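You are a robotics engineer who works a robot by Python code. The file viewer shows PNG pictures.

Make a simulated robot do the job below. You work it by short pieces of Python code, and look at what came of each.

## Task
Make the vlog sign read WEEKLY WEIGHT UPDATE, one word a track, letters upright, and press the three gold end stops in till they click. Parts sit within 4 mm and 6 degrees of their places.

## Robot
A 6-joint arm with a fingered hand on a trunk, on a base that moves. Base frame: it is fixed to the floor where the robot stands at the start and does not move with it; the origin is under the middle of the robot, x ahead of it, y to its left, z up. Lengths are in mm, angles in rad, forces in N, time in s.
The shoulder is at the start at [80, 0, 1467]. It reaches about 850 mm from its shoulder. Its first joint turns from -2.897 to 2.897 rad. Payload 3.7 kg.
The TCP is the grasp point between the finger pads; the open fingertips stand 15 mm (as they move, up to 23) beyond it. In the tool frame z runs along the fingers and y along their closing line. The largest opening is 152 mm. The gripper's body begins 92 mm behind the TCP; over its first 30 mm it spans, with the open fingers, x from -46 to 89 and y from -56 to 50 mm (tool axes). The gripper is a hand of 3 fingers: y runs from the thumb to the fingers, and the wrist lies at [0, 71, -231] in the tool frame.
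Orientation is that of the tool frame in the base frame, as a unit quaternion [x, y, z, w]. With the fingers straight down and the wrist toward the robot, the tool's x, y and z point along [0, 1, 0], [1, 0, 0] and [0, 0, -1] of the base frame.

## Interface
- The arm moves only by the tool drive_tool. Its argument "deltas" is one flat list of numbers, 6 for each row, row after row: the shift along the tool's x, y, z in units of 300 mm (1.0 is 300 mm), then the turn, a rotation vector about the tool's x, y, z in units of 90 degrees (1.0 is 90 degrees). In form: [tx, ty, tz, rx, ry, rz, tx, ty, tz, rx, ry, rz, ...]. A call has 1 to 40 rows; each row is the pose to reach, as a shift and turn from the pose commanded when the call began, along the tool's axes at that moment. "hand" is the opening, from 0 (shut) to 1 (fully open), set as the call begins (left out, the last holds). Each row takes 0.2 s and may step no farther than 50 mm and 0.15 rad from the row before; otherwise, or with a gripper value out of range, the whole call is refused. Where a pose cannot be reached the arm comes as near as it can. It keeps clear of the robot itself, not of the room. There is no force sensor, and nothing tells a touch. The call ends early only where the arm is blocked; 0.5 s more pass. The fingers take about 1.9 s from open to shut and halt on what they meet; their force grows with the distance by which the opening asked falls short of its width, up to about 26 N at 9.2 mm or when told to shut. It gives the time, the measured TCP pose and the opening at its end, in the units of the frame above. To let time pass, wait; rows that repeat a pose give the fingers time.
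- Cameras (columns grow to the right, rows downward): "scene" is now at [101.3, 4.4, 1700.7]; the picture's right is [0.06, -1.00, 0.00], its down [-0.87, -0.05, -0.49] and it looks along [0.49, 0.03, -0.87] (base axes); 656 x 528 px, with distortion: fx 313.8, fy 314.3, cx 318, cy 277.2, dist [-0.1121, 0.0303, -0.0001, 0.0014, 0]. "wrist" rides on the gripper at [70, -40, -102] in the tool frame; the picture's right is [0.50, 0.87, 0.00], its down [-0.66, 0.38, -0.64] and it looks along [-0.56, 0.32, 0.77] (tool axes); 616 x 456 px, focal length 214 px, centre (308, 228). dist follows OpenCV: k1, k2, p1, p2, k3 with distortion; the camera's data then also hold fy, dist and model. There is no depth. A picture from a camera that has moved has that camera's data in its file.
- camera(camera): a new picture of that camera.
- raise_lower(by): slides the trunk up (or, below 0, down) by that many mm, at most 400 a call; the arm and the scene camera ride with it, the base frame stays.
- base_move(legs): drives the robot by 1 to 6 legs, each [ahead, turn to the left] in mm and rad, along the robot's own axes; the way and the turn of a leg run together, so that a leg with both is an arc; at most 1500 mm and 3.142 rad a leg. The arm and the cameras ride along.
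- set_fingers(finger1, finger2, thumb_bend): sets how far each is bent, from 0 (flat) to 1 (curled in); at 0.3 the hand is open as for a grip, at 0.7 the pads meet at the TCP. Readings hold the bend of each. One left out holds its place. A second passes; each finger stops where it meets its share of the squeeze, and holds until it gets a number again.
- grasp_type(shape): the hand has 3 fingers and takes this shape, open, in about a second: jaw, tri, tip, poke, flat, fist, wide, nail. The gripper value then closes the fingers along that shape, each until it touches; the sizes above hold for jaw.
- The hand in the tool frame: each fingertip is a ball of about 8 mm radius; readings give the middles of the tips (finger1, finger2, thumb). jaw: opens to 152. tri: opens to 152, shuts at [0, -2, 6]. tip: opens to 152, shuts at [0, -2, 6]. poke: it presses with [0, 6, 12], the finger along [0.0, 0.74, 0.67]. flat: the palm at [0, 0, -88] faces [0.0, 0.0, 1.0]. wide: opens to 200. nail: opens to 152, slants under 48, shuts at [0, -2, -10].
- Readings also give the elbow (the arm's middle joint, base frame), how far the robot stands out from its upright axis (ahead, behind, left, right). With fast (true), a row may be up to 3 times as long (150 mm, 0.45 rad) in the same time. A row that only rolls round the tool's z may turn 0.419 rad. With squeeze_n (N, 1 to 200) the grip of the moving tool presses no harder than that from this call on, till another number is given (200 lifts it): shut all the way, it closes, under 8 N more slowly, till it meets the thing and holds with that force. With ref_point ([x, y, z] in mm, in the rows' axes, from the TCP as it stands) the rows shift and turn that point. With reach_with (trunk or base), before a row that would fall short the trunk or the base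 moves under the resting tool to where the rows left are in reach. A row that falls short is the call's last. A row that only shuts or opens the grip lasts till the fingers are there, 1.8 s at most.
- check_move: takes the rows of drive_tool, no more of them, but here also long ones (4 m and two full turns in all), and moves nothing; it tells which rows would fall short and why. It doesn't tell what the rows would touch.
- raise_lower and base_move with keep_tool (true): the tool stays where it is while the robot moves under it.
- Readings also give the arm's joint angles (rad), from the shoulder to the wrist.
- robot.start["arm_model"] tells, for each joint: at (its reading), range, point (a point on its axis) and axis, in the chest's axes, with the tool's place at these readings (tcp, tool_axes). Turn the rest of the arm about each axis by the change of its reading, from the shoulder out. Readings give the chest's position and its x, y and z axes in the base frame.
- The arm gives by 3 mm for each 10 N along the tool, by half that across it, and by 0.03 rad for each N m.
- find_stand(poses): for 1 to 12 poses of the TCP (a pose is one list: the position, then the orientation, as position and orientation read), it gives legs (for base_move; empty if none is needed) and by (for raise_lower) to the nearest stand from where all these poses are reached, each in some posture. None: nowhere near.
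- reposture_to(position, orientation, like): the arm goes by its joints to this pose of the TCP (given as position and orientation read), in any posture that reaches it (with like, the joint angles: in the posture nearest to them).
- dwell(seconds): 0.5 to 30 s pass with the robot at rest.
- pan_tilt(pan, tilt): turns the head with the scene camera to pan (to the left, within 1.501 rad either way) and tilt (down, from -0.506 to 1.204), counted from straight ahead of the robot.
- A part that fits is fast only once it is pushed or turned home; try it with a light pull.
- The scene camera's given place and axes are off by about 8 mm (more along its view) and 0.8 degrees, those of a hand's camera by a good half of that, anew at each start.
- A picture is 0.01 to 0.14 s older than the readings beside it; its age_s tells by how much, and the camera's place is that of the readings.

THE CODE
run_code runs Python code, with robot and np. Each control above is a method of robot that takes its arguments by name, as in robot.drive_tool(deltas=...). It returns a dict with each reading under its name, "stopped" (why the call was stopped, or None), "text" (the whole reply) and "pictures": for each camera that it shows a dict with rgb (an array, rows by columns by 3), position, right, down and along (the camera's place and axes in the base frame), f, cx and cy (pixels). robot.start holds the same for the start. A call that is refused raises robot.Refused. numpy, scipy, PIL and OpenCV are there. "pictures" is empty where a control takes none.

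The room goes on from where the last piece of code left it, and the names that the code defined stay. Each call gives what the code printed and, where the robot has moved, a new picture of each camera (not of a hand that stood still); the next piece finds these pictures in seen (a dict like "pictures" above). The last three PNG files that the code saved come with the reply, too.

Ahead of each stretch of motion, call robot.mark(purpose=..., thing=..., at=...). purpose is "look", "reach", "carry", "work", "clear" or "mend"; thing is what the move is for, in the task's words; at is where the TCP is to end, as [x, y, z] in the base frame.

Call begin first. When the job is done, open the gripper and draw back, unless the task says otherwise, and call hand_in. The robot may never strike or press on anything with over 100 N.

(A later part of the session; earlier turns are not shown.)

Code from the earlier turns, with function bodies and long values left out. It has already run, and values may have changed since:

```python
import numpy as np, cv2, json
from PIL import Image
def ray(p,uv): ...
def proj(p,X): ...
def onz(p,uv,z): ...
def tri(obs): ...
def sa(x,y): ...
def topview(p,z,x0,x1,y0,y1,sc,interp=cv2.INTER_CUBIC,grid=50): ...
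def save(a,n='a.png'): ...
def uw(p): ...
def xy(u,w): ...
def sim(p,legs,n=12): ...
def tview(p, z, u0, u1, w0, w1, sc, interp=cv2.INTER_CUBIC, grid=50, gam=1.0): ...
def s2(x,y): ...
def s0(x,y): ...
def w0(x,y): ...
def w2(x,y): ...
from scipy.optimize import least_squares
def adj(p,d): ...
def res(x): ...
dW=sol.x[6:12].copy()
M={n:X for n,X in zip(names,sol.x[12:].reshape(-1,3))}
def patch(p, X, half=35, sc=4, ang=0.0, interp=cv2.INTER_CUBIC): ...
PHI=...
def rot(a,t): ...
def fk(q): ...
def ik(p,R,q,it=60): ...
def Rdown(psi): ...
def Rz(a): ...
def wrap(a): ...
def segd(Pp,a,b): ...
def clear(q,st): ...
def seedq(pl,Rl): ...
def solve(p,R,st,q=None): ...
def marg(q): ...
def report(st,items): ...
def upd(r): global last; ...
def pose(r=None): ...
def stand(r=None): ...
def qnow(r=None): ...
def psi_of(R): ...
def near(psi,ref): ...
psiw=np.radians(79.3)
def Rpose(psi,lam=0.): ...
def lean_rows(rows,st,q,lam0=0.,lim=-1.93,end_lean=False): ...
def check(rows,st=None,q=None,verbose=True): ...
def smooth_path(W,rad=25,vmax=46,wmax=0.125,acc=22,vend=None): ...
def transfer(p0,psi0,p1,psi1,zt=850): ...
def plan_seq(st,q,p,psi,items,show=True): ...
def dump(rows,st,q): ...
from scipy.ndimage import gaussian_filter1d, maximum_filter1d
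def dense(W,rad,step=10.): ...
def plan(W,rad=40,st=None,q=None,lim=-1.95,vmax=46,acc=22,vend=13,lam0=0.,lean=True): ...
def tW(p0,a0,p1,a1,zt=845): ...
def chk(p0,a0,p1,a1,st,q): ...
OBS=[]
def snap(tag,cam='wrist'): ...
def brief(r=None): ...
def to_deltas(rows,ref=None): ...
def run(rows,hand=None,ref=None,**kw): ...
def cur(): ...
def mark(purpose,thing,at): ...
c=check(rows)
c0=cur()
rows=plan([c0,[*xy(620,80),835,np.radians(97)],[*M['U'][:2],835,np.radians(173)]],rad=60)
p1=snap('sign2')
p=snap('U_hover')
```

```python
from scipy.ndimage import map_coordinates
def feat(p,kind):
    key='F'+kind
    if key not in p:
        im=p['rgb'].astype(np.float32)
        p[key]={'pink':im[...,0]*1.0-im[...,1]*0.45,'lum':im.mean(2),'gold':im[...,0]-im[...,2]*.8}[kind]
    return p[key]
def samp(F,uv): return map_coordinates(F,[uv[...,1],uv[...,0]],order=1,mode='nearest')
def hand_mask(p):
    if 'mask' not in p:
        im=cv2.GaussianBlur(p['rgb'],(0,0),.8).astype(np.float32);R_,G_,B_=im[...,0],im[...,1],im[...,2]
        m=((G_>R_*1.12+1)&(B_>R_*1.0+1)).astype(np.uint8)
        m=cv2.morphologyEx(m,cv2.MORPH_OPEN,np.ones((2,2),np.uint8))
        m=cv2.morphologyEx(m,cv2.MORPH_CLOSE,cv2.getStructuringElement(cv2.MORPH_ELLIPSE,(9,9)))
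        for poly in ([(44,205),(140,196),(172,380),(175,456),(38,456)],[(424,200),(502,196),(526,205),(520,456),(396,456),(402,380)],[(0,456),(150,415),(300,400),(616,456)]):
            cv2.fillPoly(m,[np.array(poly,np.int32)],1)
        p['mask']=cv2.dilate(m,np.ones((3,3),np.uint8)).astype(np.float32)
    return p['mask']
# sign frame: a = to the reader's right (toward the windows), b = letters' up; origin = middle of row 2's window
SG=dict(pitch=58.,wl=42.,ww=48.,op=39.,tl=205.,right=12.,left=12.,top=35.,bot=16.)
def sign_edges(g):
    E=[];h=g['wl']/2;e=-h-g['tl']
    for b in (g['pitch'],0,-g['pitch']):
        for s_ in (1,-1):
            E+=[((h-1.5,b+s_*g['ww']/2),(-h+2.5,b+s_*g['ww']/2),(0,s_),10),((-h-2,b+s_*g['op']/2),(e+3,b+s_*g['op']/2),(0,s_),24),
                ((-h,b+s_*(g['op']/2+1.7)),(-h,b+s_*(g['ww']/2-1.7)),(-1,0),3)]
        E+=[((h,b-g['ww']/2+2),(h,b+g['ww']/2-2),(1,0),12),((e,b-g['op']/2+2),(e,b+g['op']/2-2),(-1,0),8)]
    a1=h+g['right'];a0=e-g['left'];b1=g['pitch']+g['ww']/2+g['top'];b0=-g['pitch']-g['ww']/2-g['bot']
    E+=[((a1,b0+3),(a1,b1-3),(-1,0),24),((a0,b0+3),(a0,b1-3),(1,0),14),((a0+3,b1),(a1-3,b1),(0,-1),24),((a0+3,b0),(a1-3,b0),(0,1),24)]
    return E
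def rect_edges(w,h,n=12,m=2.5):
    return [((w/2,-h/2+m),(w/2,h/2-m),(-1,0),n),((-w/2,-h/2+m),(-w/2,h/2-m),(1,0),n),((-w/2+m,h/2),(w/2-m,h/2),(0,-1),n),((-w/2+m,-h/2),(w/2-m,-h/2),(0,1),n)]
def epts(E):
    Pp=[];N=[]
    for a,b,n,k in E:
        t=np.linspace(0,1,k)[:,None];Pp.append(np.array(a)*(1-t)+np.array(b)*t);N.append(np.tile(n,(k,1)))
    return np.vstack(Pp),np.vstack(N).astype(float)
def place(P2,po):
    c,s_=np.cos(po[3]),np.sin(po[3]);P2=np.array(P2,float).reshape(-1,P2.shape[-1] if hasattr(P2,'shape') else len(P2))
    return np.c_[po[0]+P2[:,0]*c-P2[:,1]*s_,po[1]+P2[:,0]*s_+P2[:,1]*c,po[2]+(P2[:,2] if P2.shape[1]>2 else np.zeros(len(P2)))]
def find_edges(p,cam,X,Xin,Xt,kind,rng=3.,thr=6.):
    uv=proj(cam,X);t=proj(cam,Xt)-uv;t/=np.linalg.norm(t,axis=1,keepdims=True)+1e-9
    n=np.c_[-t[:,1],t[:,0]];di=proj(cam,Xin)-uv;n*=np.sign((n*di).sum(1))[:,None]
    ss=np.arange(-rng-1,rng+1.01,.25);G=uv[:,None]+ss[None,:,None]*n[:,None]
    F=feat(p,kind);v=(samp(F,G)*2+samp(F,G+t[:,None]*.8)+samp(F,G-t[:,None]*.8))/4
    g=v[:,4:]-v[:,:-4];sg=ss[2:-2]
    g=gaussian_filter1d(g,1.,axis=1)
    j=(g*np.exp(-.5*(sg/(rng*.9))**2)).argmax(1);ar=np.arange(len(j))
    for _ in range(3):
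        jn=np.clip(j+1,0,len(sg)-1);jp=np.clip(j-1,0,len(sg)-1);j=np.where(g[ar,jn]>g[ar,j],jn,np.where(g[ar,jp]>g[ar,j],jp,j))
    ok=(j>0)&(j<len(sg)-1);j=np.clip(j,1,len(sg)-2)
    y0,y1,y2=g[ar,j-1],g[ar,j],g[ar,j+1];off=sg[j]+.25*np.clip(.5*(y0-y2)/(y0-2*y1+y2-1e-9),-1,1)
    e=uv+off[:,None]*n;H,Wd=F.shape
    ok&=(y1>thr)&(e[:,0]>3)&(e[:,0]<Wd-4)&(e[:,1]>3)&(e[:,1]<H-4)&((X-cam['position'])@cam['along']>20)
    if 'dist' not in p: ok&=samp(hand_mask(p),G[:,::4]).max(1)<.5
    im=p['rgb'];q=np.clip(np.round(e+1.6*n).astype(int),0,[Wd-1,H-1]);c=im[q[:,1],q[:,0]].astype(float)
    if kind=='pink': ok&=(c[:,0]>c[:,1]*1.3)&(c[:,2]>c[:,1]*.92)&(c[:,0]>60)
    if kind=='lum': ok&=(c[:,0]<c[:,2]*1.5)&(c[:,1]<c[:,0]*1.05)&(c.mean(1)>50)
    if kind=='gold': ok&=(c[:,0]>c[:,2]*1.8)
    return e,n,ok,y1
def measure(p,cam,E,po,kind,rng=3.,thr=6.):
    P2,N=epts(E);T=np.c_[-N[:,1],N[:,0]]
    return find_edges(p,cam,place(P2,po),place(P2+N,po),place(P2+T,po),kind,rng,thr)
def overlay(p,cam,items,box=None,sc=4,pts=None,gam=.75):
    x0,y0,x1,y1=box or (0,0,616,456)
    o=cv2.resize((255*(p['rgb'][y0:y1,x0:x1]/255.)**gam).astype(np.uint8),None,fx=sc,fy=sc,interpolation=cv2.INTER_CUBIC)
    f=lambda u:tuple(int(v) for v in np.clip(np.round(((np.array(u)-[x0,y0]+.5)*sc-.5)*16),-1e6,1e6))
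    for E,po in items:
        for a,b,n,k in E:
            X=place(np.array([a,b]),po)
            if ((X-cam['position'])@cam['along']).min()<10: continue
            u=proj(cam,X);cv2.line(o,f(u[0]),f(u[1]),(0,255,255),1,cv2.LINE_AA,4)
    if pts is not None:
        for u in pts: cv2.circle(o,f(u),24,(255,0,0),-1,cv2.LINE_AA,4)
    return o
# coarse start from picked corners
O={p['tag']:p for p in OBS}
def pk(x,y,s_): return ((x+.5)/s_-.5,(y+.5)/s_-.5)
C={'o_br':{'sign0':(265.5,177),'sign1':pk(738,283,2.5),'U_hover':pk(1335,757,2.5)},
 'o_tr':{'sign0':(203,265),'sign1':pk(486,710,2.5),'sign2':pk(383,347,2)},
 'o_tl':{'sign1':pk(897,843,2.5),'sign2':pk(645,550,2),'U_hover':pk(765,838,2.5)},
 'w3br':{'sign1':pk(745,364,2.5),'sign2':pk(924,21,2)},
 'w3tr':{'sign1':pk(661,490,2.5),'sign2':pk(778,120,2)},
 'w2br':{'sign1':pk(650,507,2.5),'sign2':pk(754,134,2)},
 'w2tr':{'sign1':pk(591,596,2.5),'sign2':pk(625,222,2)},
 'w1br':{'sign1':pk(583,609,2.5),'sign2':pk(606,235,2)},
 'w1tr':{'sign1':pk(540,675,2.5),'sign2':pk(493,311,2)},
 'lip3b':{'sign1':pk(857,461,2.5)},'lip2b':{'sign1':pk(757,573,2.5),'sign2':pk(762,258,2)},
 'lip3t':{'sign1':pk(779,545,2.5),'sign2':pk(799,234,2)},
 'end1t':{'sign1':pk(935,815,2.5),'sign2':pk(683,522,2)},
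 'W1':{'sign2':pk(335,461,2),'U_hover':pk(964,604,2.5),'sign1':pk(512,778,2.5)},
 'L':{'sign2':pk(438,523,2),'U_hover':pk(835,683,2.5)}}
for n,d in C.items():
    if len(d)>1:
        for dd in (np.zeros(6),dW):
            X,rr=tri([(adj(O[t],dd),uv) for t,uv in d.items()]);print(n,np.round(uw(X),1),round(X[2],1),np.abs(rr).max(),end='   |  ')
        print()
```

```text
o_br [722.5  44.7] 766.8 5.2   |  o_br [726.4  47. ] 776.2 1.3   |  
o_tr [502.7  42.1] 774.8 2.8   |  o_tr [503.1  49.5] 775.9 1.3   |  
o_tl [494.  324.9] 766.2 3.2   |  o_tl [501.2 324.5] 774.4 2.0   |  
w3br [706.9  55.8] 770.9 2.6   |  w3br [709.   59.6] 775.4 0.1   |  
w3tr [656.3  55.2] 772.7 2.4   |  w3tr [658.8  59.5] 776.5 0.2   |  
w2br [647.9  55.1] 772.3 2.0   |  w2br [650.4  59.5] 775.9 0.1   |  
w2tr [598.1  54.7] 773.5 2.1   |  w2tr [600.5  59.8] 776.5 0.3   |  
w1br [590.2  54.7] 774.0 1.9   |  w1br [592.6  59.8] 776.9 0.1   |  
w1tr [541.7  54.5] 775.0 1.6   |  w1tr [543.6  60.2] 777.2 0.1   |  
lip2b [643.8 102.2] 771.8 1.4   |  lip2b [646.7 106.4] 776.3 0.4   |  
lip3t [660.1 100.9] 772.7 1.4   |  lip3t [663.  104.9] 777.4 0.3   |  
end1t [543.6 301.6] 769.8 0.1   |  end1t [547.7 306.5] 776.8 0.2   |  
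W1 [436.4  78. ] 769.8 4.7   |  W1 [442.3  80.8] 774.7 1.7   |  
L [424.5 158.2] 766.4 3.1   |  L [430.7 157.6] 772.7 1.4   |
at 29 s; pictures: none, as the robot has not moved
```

```python
SG=dict(pitch=58.,wl=44.,ww=49.5,op=40.,tl=203.,right=12.,left=14.,top=40.,bot=17.)
SP=np.r_[xy(625.5,81.7),776.3,psiw]
TD=dict(w=33.,h=39.)
TP={n:np.r_[M[n][:2],774.5,np.radians(PHI[n])] for n in PHI}
TP['W1'][:2]=xy(443.5,80);TP['L'][:2]=xy(431,158)
for p in OBS: p['d']=np.zeros(6)
def camof(p,dw=None,d=None):
    return adj(p,(dW if dw is None else dw)+(p.get('d',np.zeros(6)) if d is None else d))
def bundle(ims,tiles,rng=3.,free_dims=True,free_cam=True,sig=(.4,.0015),verbose=True):
    global dW,SP
    data=[]
    for i,p in enumerate(ims):
        cam=camof(p)
        if p.get('use_sign',True):
            e,n,ok,y=measure(p,cam,sign_edges(SG),SP,'pink',rng,8)
            if ok.sum()>10: data.append((i,'sign',e,n,ok))
        for t in tiles.get(p['tag'],[]):
            e,n,ok,y=measure(p,cam,rect_edges(TD['w'],TD['h']),TP[t],'lum',rng,6)
            if ok.sum()>8: data.append((i,t,e,n,ok))
    tl=sorted({d[1] for d in data}-{'sign'});ks=list(SG)
    x0=np.r_[dW,SP,[SG[k] for k in ks],TD['w'],TD['h'],TP[tl[0]][2] if tl else 774.5,np.ravel([TP[t][[0,1,3]] for t in tl]),np.ravel([p['d'] for p in ims])]
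    i0=10+len(ks);i1=i0+3;i2=i1+3*len(tl)
    def rs(x,split=False):
        g=dict(zip(ks,x[10:i0]));Ps=epts(sign_edges(g))[0];Pt=epts(rect_edges(x[i0],x[i0+1]))[0]
        cs=[camof(p,x[:6],x[i2+6*i:i2+6*i+6]) for i,p in enumerate(ims)];out=[]
        for i,t,e,n,ok in data:
            if t=='sign': X=place(Ps[ok],x[6:10])
            else: j=i1+3*tl.index(t);X=place(Pt[ok],[x[j],x[j+1],x[i0+2],x[j+2]])
            out.append(((proj(cs[i],X)-e[ok])*n[ok]).sum(1))
        if split: return out
        r_=np.concatenate(out)/.3;r_=np.sign(r_)*np.sqrt(np.log1p(r_**2))*.7
        pr=[x[:3]/4,x[3:6]/.012,(x[i2:].reshape(-1,6)/([sig[0]]*3+[sig[1]]*3)).ravel(),(x[6:i2]-x0[6:i2])/30]
        if not free_dims: pr.append((x[10:i1]-x0[10:i1])/.01);pr.append((x[8:9]-x0[8:9])/.3)
        if not free_cam: pr.append((x[:6]-x0[:6])/([.01]*3+[1e-5]*3))
        return np.r_[r_,np.concatenate(pr)]
    sc=np.r_[[1]*3,[.005]*3,1,1,1,.005,np.ones(len(ks)+3),np.tile([1,1,.03],len(tl)),np.tile([1]*3+[.005]*3,len(ims))]
    so=least_squares(rs,x0,x_scale=sc,max_nfev=15);x=so.x
    dW=x[:6].copy();SP=x[6:10].copy();SG.update(zip(ks,x[10:i0]));TD['w'],TD['h']=x[i0:i0+2]
    for j,t in enumerate(tl): TP[t][[0,1,3]]=x[i1+3*j:i1+3*j+3]
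    for t in TP:
        if t[:2]!='st': TP[t][2]=x[i0+2]
    for i,p in enumerate(ims): p['d']=x[i2+6*i:i2+6*i+6].copy()
    if verbose:
        sd=np.sqrt(np.diag(np.linalg.inv(so.jac.T@so.jac)))
        print('dW',np.round(dW,4),'sd',np.round(sd[:6],4));print('sign',np.round(uw(SP),2),np.round(SP[2],2),round(np.degrees(SP[3]),2),np.round(sd[6:10],3),{k:round(float(v),2) for k,v in SG.items()});print('tile',np.round(x[i0:i1],2))
        print([(ims[d[0]]['tag'],d[1],len(o),round(float(np.median(np.abs(o))),2)) for d,o in zip(data,rs(x,True))])
        for p in ims: print(p['tag'],np.round(p['d'],4))
        for t in tl: print(t,np.round(uw(TP[t]),1),round(np.degrees(TP[t][3]),1),end='; ')
        print()
    return data
TL={'sign2':['W1','L','T1','E1'],'U_hover':['U','W1','L','T1','G','E2','Y'],'sign1':['W1','L','T1']}
for it in range(4): data=bundle(OBS,TL,rng=[4,3,2,1.5][it],verbose=it==3)
def show(p,tiles=(),sign=True,box=None,sc=3,name='a.png'):
    save(overlay(p,camof(p),([(sign_edges(SG),SP)] if sign else [])+[(rect_edges(TD['w'],TD['h'],m=0),TP[t]) for t in tiles],box,sc),name)
show(O['sign2'],TL['sign2'],box=(120,0,500,330),sc=4)
show(O['U_hover'],TL['U_hover'],box=(80,100,450,340),sc=4,name='b.png')
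```

```text
dW [ 3.5694  0.3476  0.9987 -0.0088  0.0138  0.001 ] sd [1.1852 1.337  1.3909 0.001  0.0023 0.0024]
sign [626.86  81.64] 775.25 79.62 [0.877 0.762 1.627 0.003] {'pitch': 57.9, 'wl': 44.41, 'ww': 49.53, 'op': 40.27, 'tl': 202.08, 'right': 12.17, 'left': 12.99, 'top': 39.26, 'bot': 15.06}
tile [ 34.06  37.8  772.8 ]
[('sign0', 'sign', 354, 0.14), ('sign1', 'sign', 302, 0.09), ('sign1', 'W1', 41, 0.09), ('sign1', 'L', 47, 0.11), ('sign1', 'T1', 40, 0.17), ('sign2', 'sign', 327, 0.11), ('sign2', 'W1', 36, 0.1), ('sign2', 'L', 47, 0.05), ('sign2', 'T1', 38, 0.05), ('sign2', 'E1', 47, 0.07), ('U_hover', 'sign', 133, 0.12), ('U_hover', 'U', 48, 0.12), ('U_hover', 'W1', 47, 0.08), ('U_hover', 'L', 47, 0.06), ('U_hover', 'T1', 33, 0.06), ('U_hover', 'G', 46, 0.12), ('U_hover', 'E2', 24, 0.1), ('U_hover', 'Y', 26, 0.03)]
sign0 [ 0.0628 -0.0513 -0.2311 -0.0009 -0.0007 -0.0002]
sign1 [-0.1017  0.376   0.0958 -0.0003 -0.0001 -0.0011]
sign2 [-0.0239 -0.3712  0.2984  0.0008  0.0009  0.001 ]
U_hover [ 0.0985  0.0501 -0.1531  0.0003  0.0002  0.0003]
E1 [438.1 274.4] -14.0; E2 [254.   99.7] 69.5; G [364.6 298.8] 55.6; L [432.  159.5] 167.5; T1 [365.2 165.5] 156.4; U [320.6  63.8] 169.5; W1 [444.8  79.9] 157.9; Y [196.8 170.6] 146.6;
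at 29 s; pictures: a.png, b.png
```

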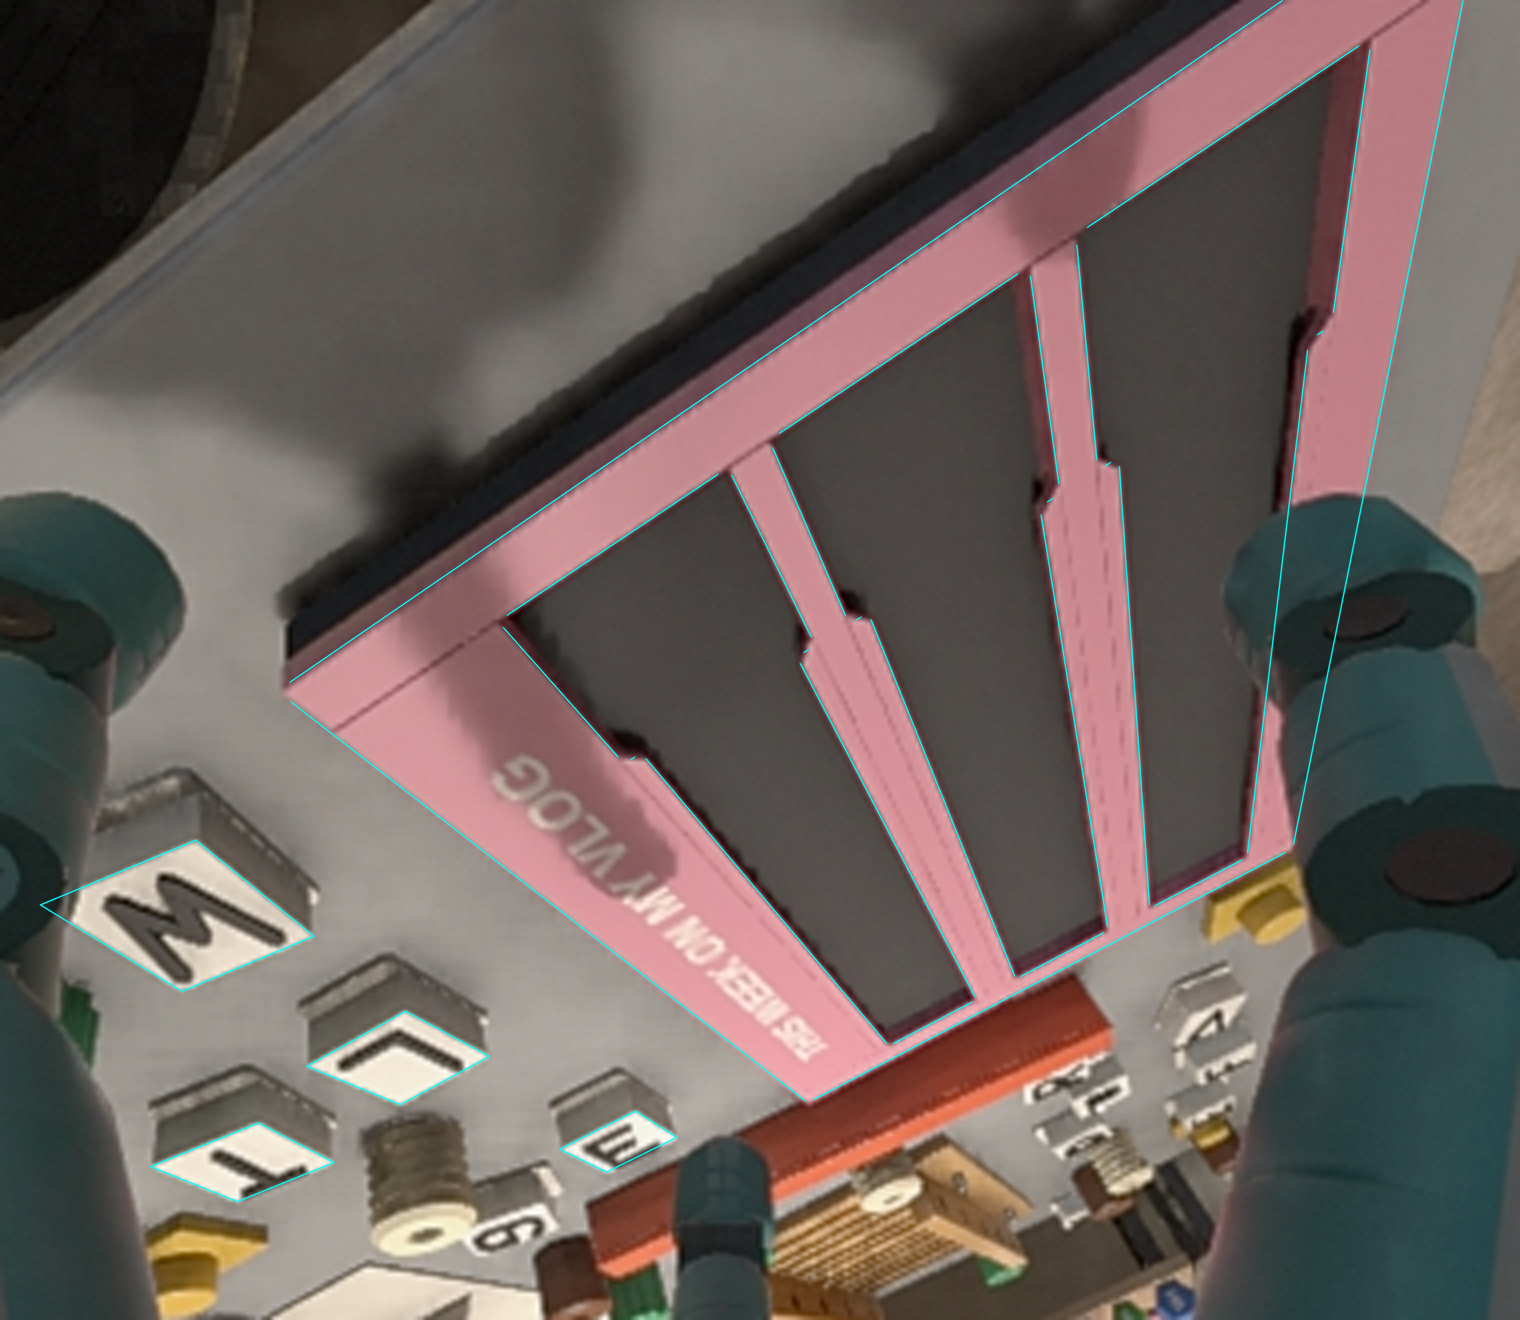

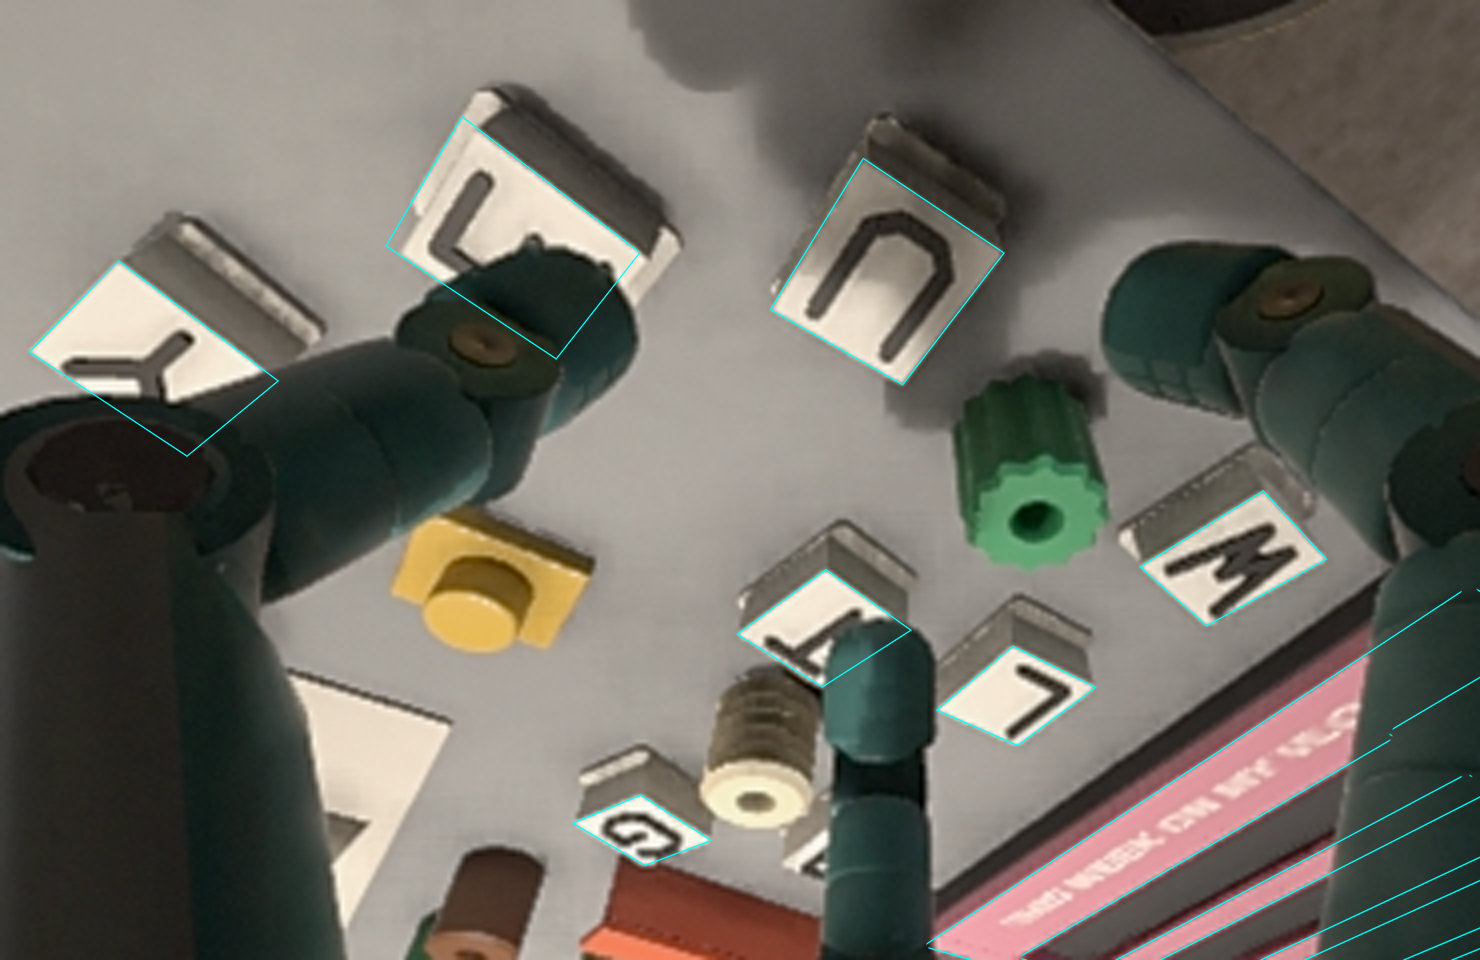

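```python
def planeview(p,cam,o,ex,ey,xr,yr,sc=10,step=5,gam=.6):
    xs=np.arange(xr[0],xr[1],1/sc);ys=np.arange(yr[1],yr[0],-1/sc);A,B=np.meshgrid(xs,ys)
    X=np.array(o)+A[...,None]*np.array(ex)+B[...,None]*np.array(ey)
    uv=proj(cam,X.reshape(-1,3)).astype(np.float32).reshape(A.shape+(2,))
    im=cv2.remap(np.ascontiguousarray(p['rgb']),uv[...,0],uv[...,1],cv2.INTER_CUBIC);im=(255*(im/255.)**gam).astype(np.uint8)
    for y in range(int(np.ceil(yr[0]/step))*step,int(yr[1]),step):
        r_=int(round((yr[1]-y)*sc));cv2.putText(im,str(y),(1,r_+4),0,.4,(0,255,255),1)
        for x in range(int(np.ceil(xr[0]/step))*step,int(xr[1]),step): cv2.circle(im,(int(round((x-xr[0])*sc)),r_),1,(0,255,255),-1)
    for x in range(int(np.ceil(xr[0]/step))*step,int(xr[1]),step): cv2.putText(im,str(x),(int((x-xr[0])*sc)-8,10),0,.4,(0,255,255),1)
    return im
def axes(po): return np.array([np.cos(po[3]),np.sin(po[3]),0]),np.array([-np.sin(po[3]),np.cos(po[3]),0])
EZ=np.array([0,0,1.])
ims=[]
for tag,t in (('U_hover','E2'),('sign2','W1'),('sign2','L')):
    p=O[tag];cam=camof(p);a,b=axes(TP[t]);s_=np.sign((cam['position']-TP[t][:3])@a)
    ims.append(planeview(p,cam,TP[t][:3]+a*s_*17,b,EZ,(-28,28),(-30,6),9))
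r1=np.hstack(ims);ims=[]
a,b=axes(SP)
p=O['sign2'];cam=camof(p)
ims.append(planeview(p,cam,SP[:3]+b*(-57.9-24.77),a,EZ,(-32,24),(-30,6),9))
ims.append(planeview(p,cam,SP[:3]+a*(22.2+12.17)+b*60,b,EZ,(-28,28),(-30,6),9))
p=O['sign1'];cam=camof(p)
ims.append(planeview(p,cam,SP[:3]+b*(-57.9+24.77),a,EZ,(-32,24),(-30,6),9))
r2=np.hstack(ims);ims=[]
for tag,t in (('U_hover','E2'),('U_hover','U'),('U_hover','Y')):
    p=O[tag];cam=camof(p);a,b=axes(TP[t])
    ims.append(planeview(p,cam,TP[t][:3]-EZ*19,a,b,(-28,28),(-28,28),9))
save(np.vstack([r1,r2,np.hstack(ims)]))
p=O['U_hover'];cam=camof(p)
o=overlay(p,cam,[],box=(130,130,470,360),sc=5,gam=.45)
for tp_ in p['tips']:
    X=p['tcp']+p['Rt']@tp_;d=X-cam['position'];d/=np.linalg.norm(d);e1=np.cross(d,EZ);e1/=np.linalg.norm(e1);e2=np.cross(d,e1)
    th=np.linspace(0,2*np.pi,40)[:,None];u=proj(cam,X+8*(np.cos(th)*e1+np.sin(th)*e2))
    cv2.polylines(o,[((u-[130,130]+.5)*5-.5).astype(np.int32)],True,(255,0,0),1)
save(o,'b.png')
```

```text
at 29 s; pictures: a.png, b.png
```

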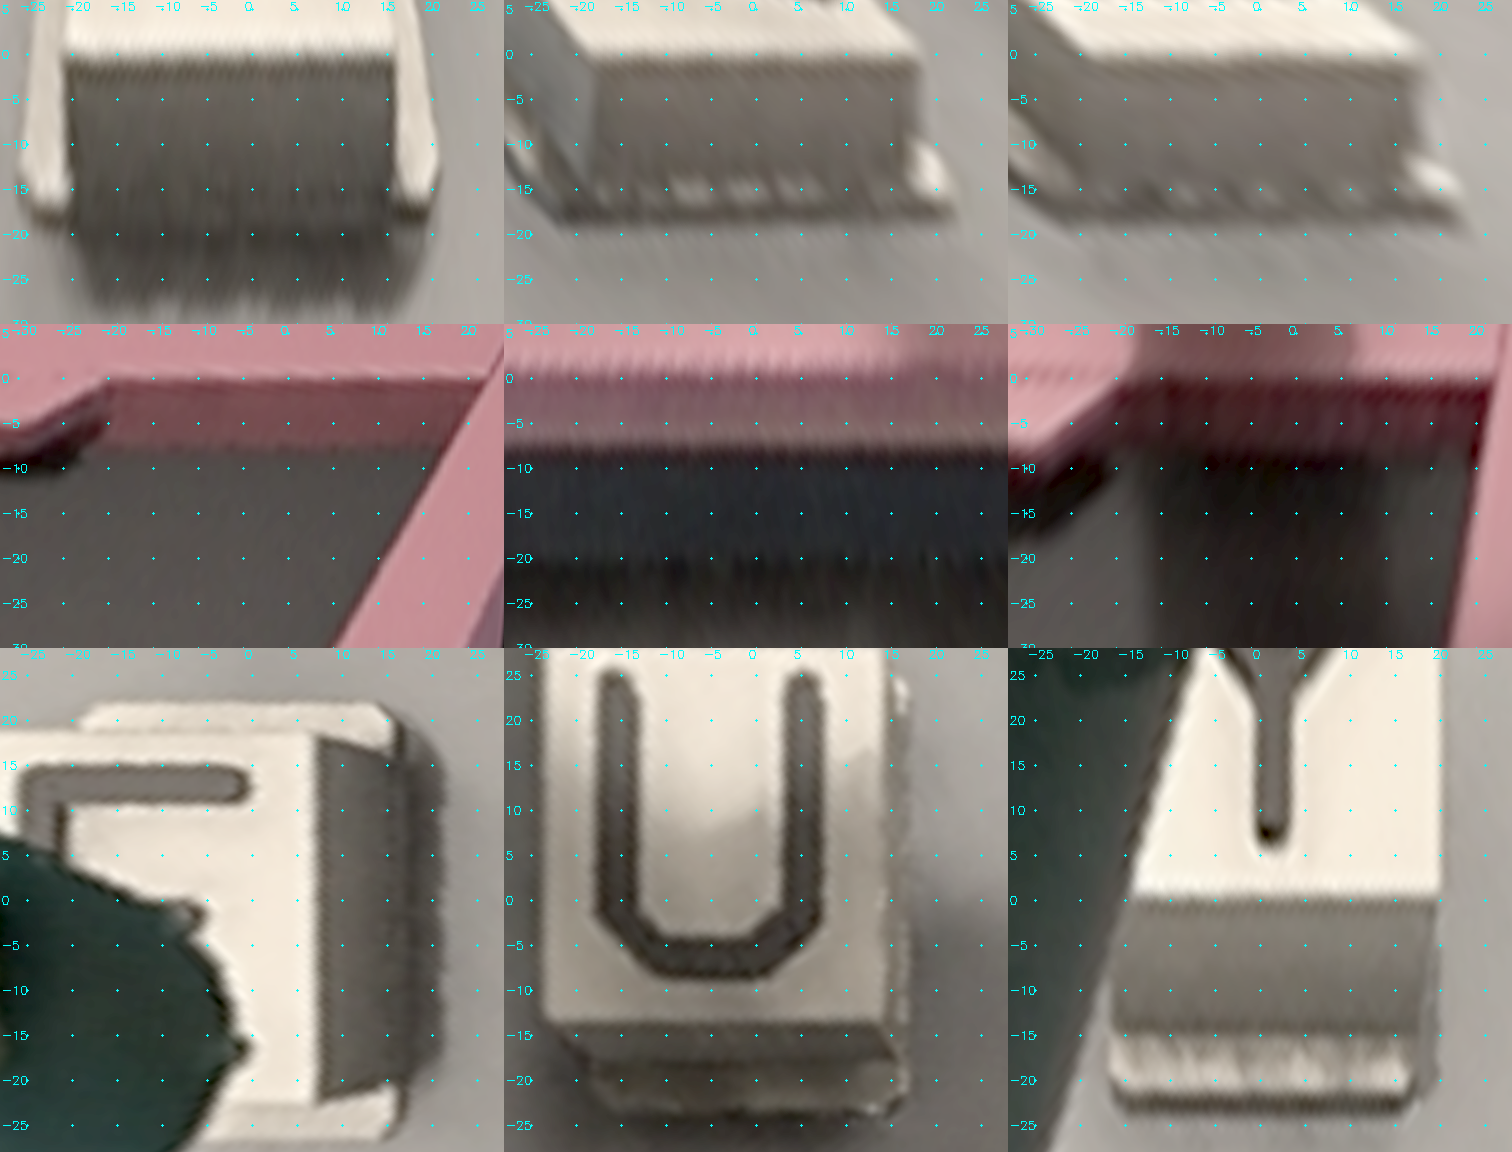

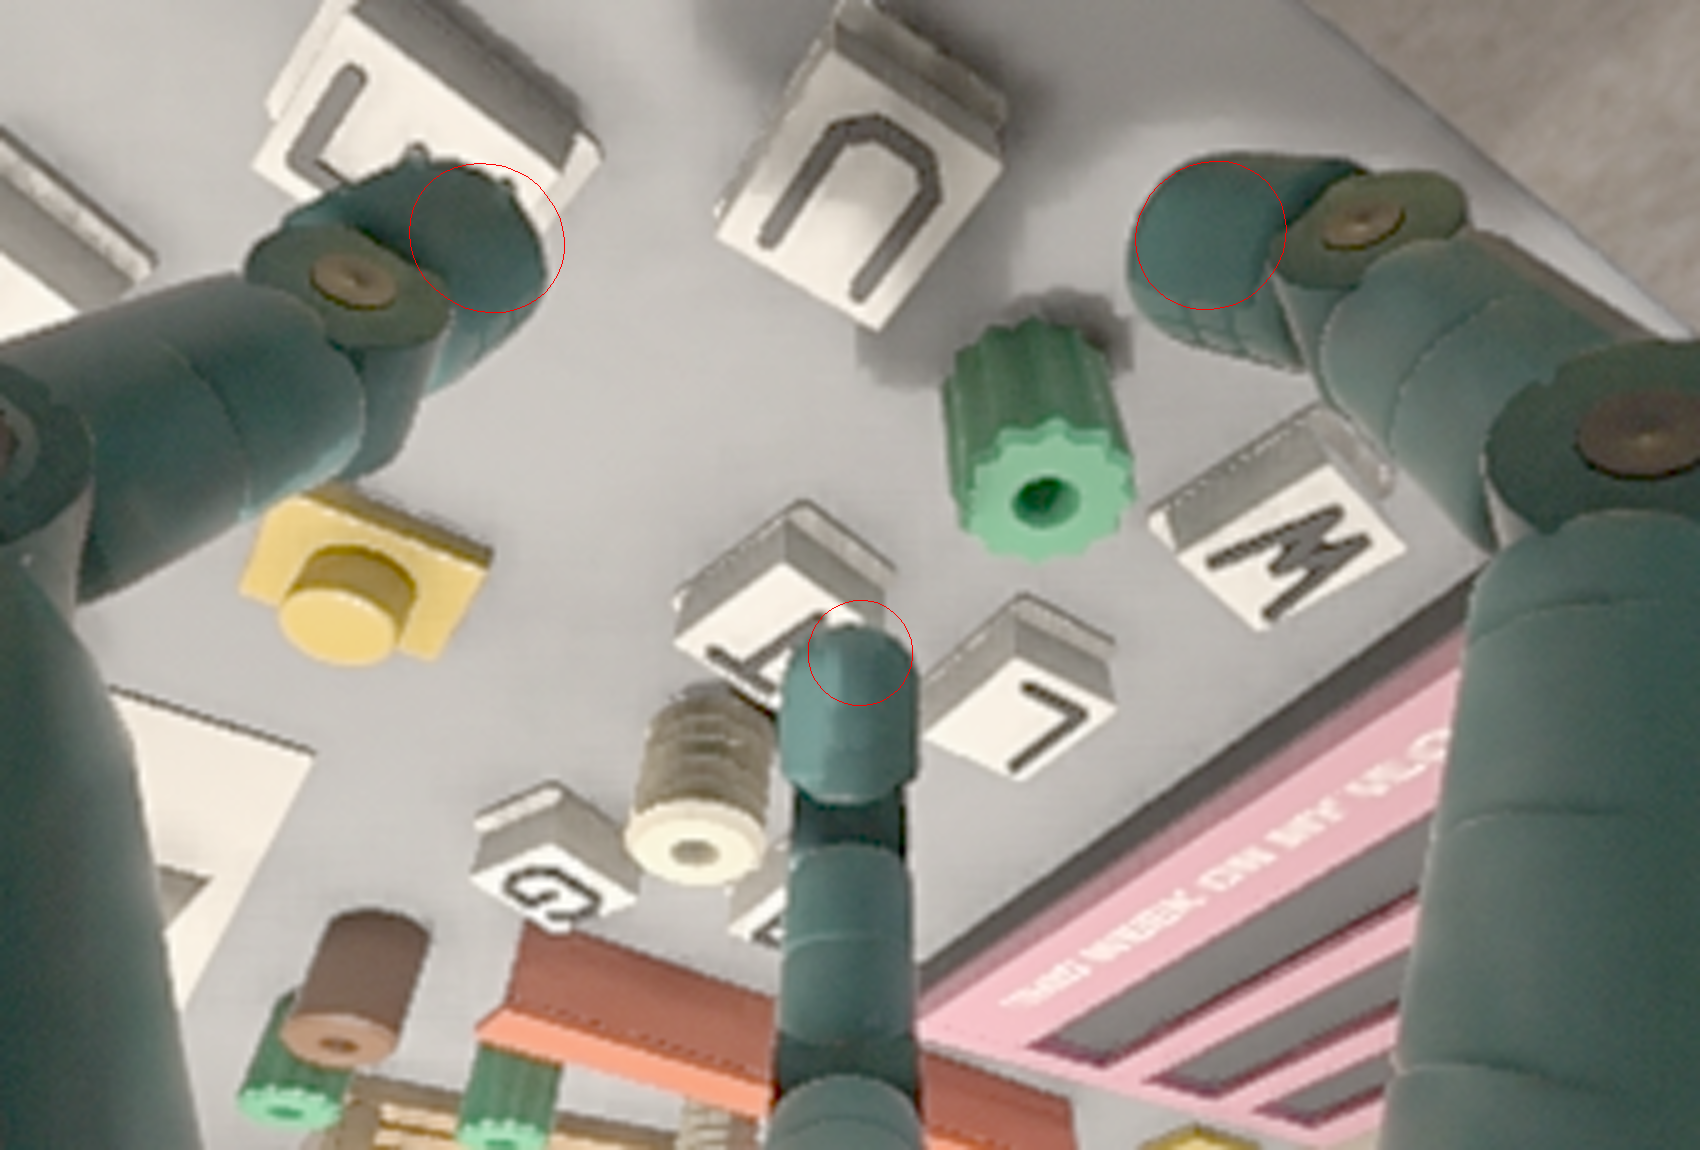

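```python
p=O['U_hover'];cam=camof(p)
def toolray(p,cam,uv): return p['Rt'].T@(cam['position']-p['tcp']),p['Rt'].T@ray(cam,uv)[0]
FD=np.array([[np.cos(np.radians(a)),np.sin(np.radians(a)),0] for a in (30,150,270)])
for tag,pts in (('U_hover',[(2,(200.3,185.6),9),(0,(402,173.3),9),(2,(110,217),12),(0,(459.5,216.5),12)]),('sign1',[(2,(122,153),9),(0,(461,153),9),(2,(95,216),12),(0,(482,216),12)])):
    p=O[tag];cam=camof(p)
    for f,uv,hw in pts:
        o,d=toolray(p,cam,uv);t=np.cross(EZ,FD[f]);t*=np.sign(t@o);k=(hw-t@o)/(t@d);X=o+k*d;print(tag,f,'r,z',np.round([X@FD[f],X[2]],1))
```

```text
U_hover 2 r,z [ 52.1 -22.9]
U_hover 0 r,z [ 57.2 -16.6]
U_hover 2 r,z [ 64.6 -55.7]
U_hover 0 r,z [ 61.5 -53.8]
sign1 2 r,z [ 80.6 -23.3]
sign1 0 r,z [ 78.4 -19. ]
sign1 2 r,z [ 68.  -56.5]
sign1 0 r,z [ 65.9 -54.9]
at 29 s; pictures: none, as the robot has not moved
```

```python
dW[0]+=0.5
for it in range(2): data=bundle(OBS,TL,rng=1.5,free_cam=False,verbose=it==1)
DOFF=9.
def grasp_pose(n,k):
    t=TP[n];return np.r_[t[:2]+DOFF*np.array([np.cos(t[3]),np.sin(t[3])]),t[2]+0.5,t[3]+np.radians(k)]
g=grasp_pose('U',0);c0=cur();g[3]=near(g[3],c0[3])
rows=plan([c0,[*g[:2],805,g[3]],g],rad=15,lean=False,vmax=30,acc=14,vend=6)
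check(rows);print(np.round(rows,1))
mark("reach","letter U",g)
run(rows,hand=0.42);p=snap('U_down')
save(overlay(p,camof(p),[(rect_edges(TD['w'],TD['h'],m=0),TP['U'])],(180,130,440,330),5))
```

```text
dW [ 4.0689  0.3477  0.9987 -0.0088  0.0138  0.001 ] sd [0.01 0.01 0.01 0.   0.   0.  ]
sign [627.19  81.8 ] 775.32 79.59 [0.239 0.268 0.306 0.001] {'pitch': 57.89, 'wl': 44.35, 'ww': 49.52, 'op': 40.26, 'tl': 202.08, 'right': 12.17, 'left': 12.99, 'top': 39.25, 'bot': 15.06}
tile [ 34.05  37.8  772.86]
[('sign0', 'sign', 354, 0.14), ('sign1', 'sign', 302, 0.09), ('sign1', 'W1', 41, 0.08), ('sign1', 'L', 47, 0.11), ('sign1', 'T1', 40, 0.17), ('sign2', 'sign', 327, 0.11), ('sign2', 'W1', 36, 0.1), ('sign2', 'L', 47, 0.05), ('sign2', 'T1', 38, 0.05), ('sign2', 'E1', 47, 0.07), ('U_hover', 'sign', 133, 0.13), ('U_hover', 'U', 48, 0.12), ('U_hover', 'W1', 47, 0.08), ('U_hover', 'L', 47, 0.06), ('U_hover', 'T1', 33, 0.06), ('U_hover', 'G', 45, 0.12), ('U_hover', 'E2', 24, 0.1), ('U_hover', 'Y', 26, 0.03)]
sign0 [ 0.0056 -0.0813 -0.2702 -0.0009 -0.001   0.0001]
sign1 [-0.1997  0.3077 -0.0084 -0.0003 -0.0005 -0.0008]
sign2 [-0.1095 -0.4213  0.3487  0.0008  0.0005  0.0013]
U_hover [-0.0238  0.2401 -0.0559  0.0002 -0.0003  0.0005]
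E1 [438.4 274.4] -14.0; E2 [254.4  99.7] 69.5; G [364.9 298.9] 55.6; L [432.3 159.6] 167.5; T1 [365.5 165.5] 156.4; U [321.   63.8] 169.4; W1 [445.1  80. ] 157.8; Y [197.1 170.6] 146.6; 
rows 5 err 0.0 margin 0.46 dq 0.10 lean 0.00 card/col/elbowz [ 195.   40. 1102.] q [ 0.13 -0.28  1.6  -0.71 -1.39 -1.4 ]
[[741.4 275.2 832.    3.    0. ]
 [737.3 275.3 814.8   3.    0. ]
 [734.8 275.4 792.7   3.    0. ]
 [734.7 275.4 777.8   3.    0. ]
 [734.7 275.4 773.4   3.    0. ]]
t 30.3 stopped None pos [736.1 274.6 772.6] uw [313.5  64.3] psi 169.4 tilt 0.16 grip 62.7 bend [0.54, 0.54, 0.53] q [0.131, -0.276, 0.0, 1.6, -0.709, -1.393, -1.398] chest [838.1, 524.3, 1439.4]
   tips [[34.6, 20.8, 6.7], [-33.6, 20.5, 6.4], [0.3, -39.5, 5.8]]
["joints allow a turn about the tool's z of: [1.571, -0.524]"]
   miss [ 1.4 -0.8 -0.8] dpsi 0.02
at 30 s; pictures: scene, wrist, a.png
```

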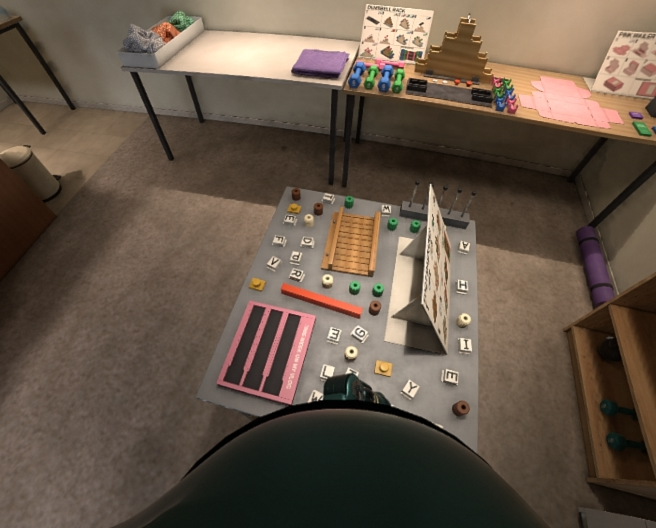

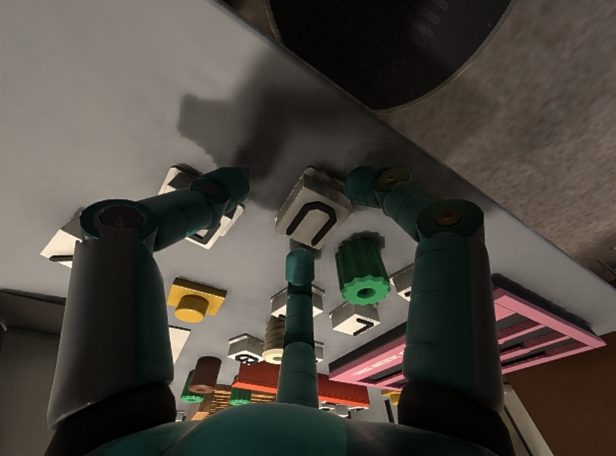

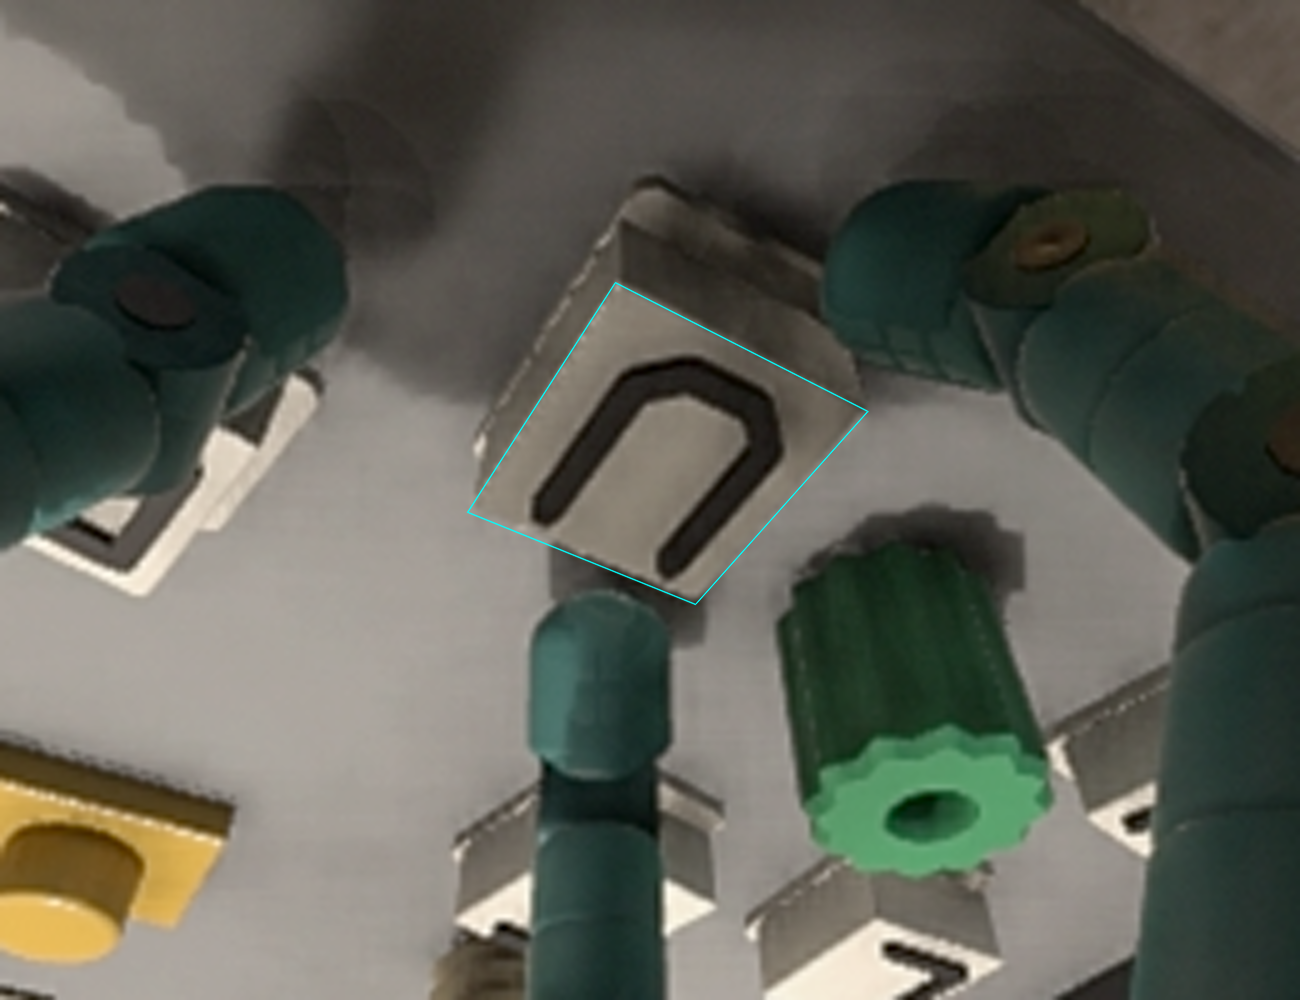

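```python
def shut(n=10):
    r=upd(robot.drive_tool(deltas=[0.]*6,hand=0.,squeeze_n=n));brief();return r
shut(10);p=snap('U_grip')
save(overlay(p,camof(p),[(rect_edges(TD['w'],TD['h'],m=0),TP['U'])],(220,140,400,300),7,gam=.55))
```

```text
t 32.6 stopped None pos [736.1 274.5 772.9] uw [313.5  64.4] psi 169.5 tilt 0.26 grip 24.6 bend [0.59, 0.59, 0.68] q [0.131, -0.278, 0.0, 1.602, -0.709, -1.395, -1.398] chest [838.1, 524.4, 1439.4]
   tips [[25.1, 14.7, 5.9], [-26.2, 15.1, 5.2], [-0.4, -11.1, 6.1]]
at 33 s; pictures: scene, wrist, a.png
```

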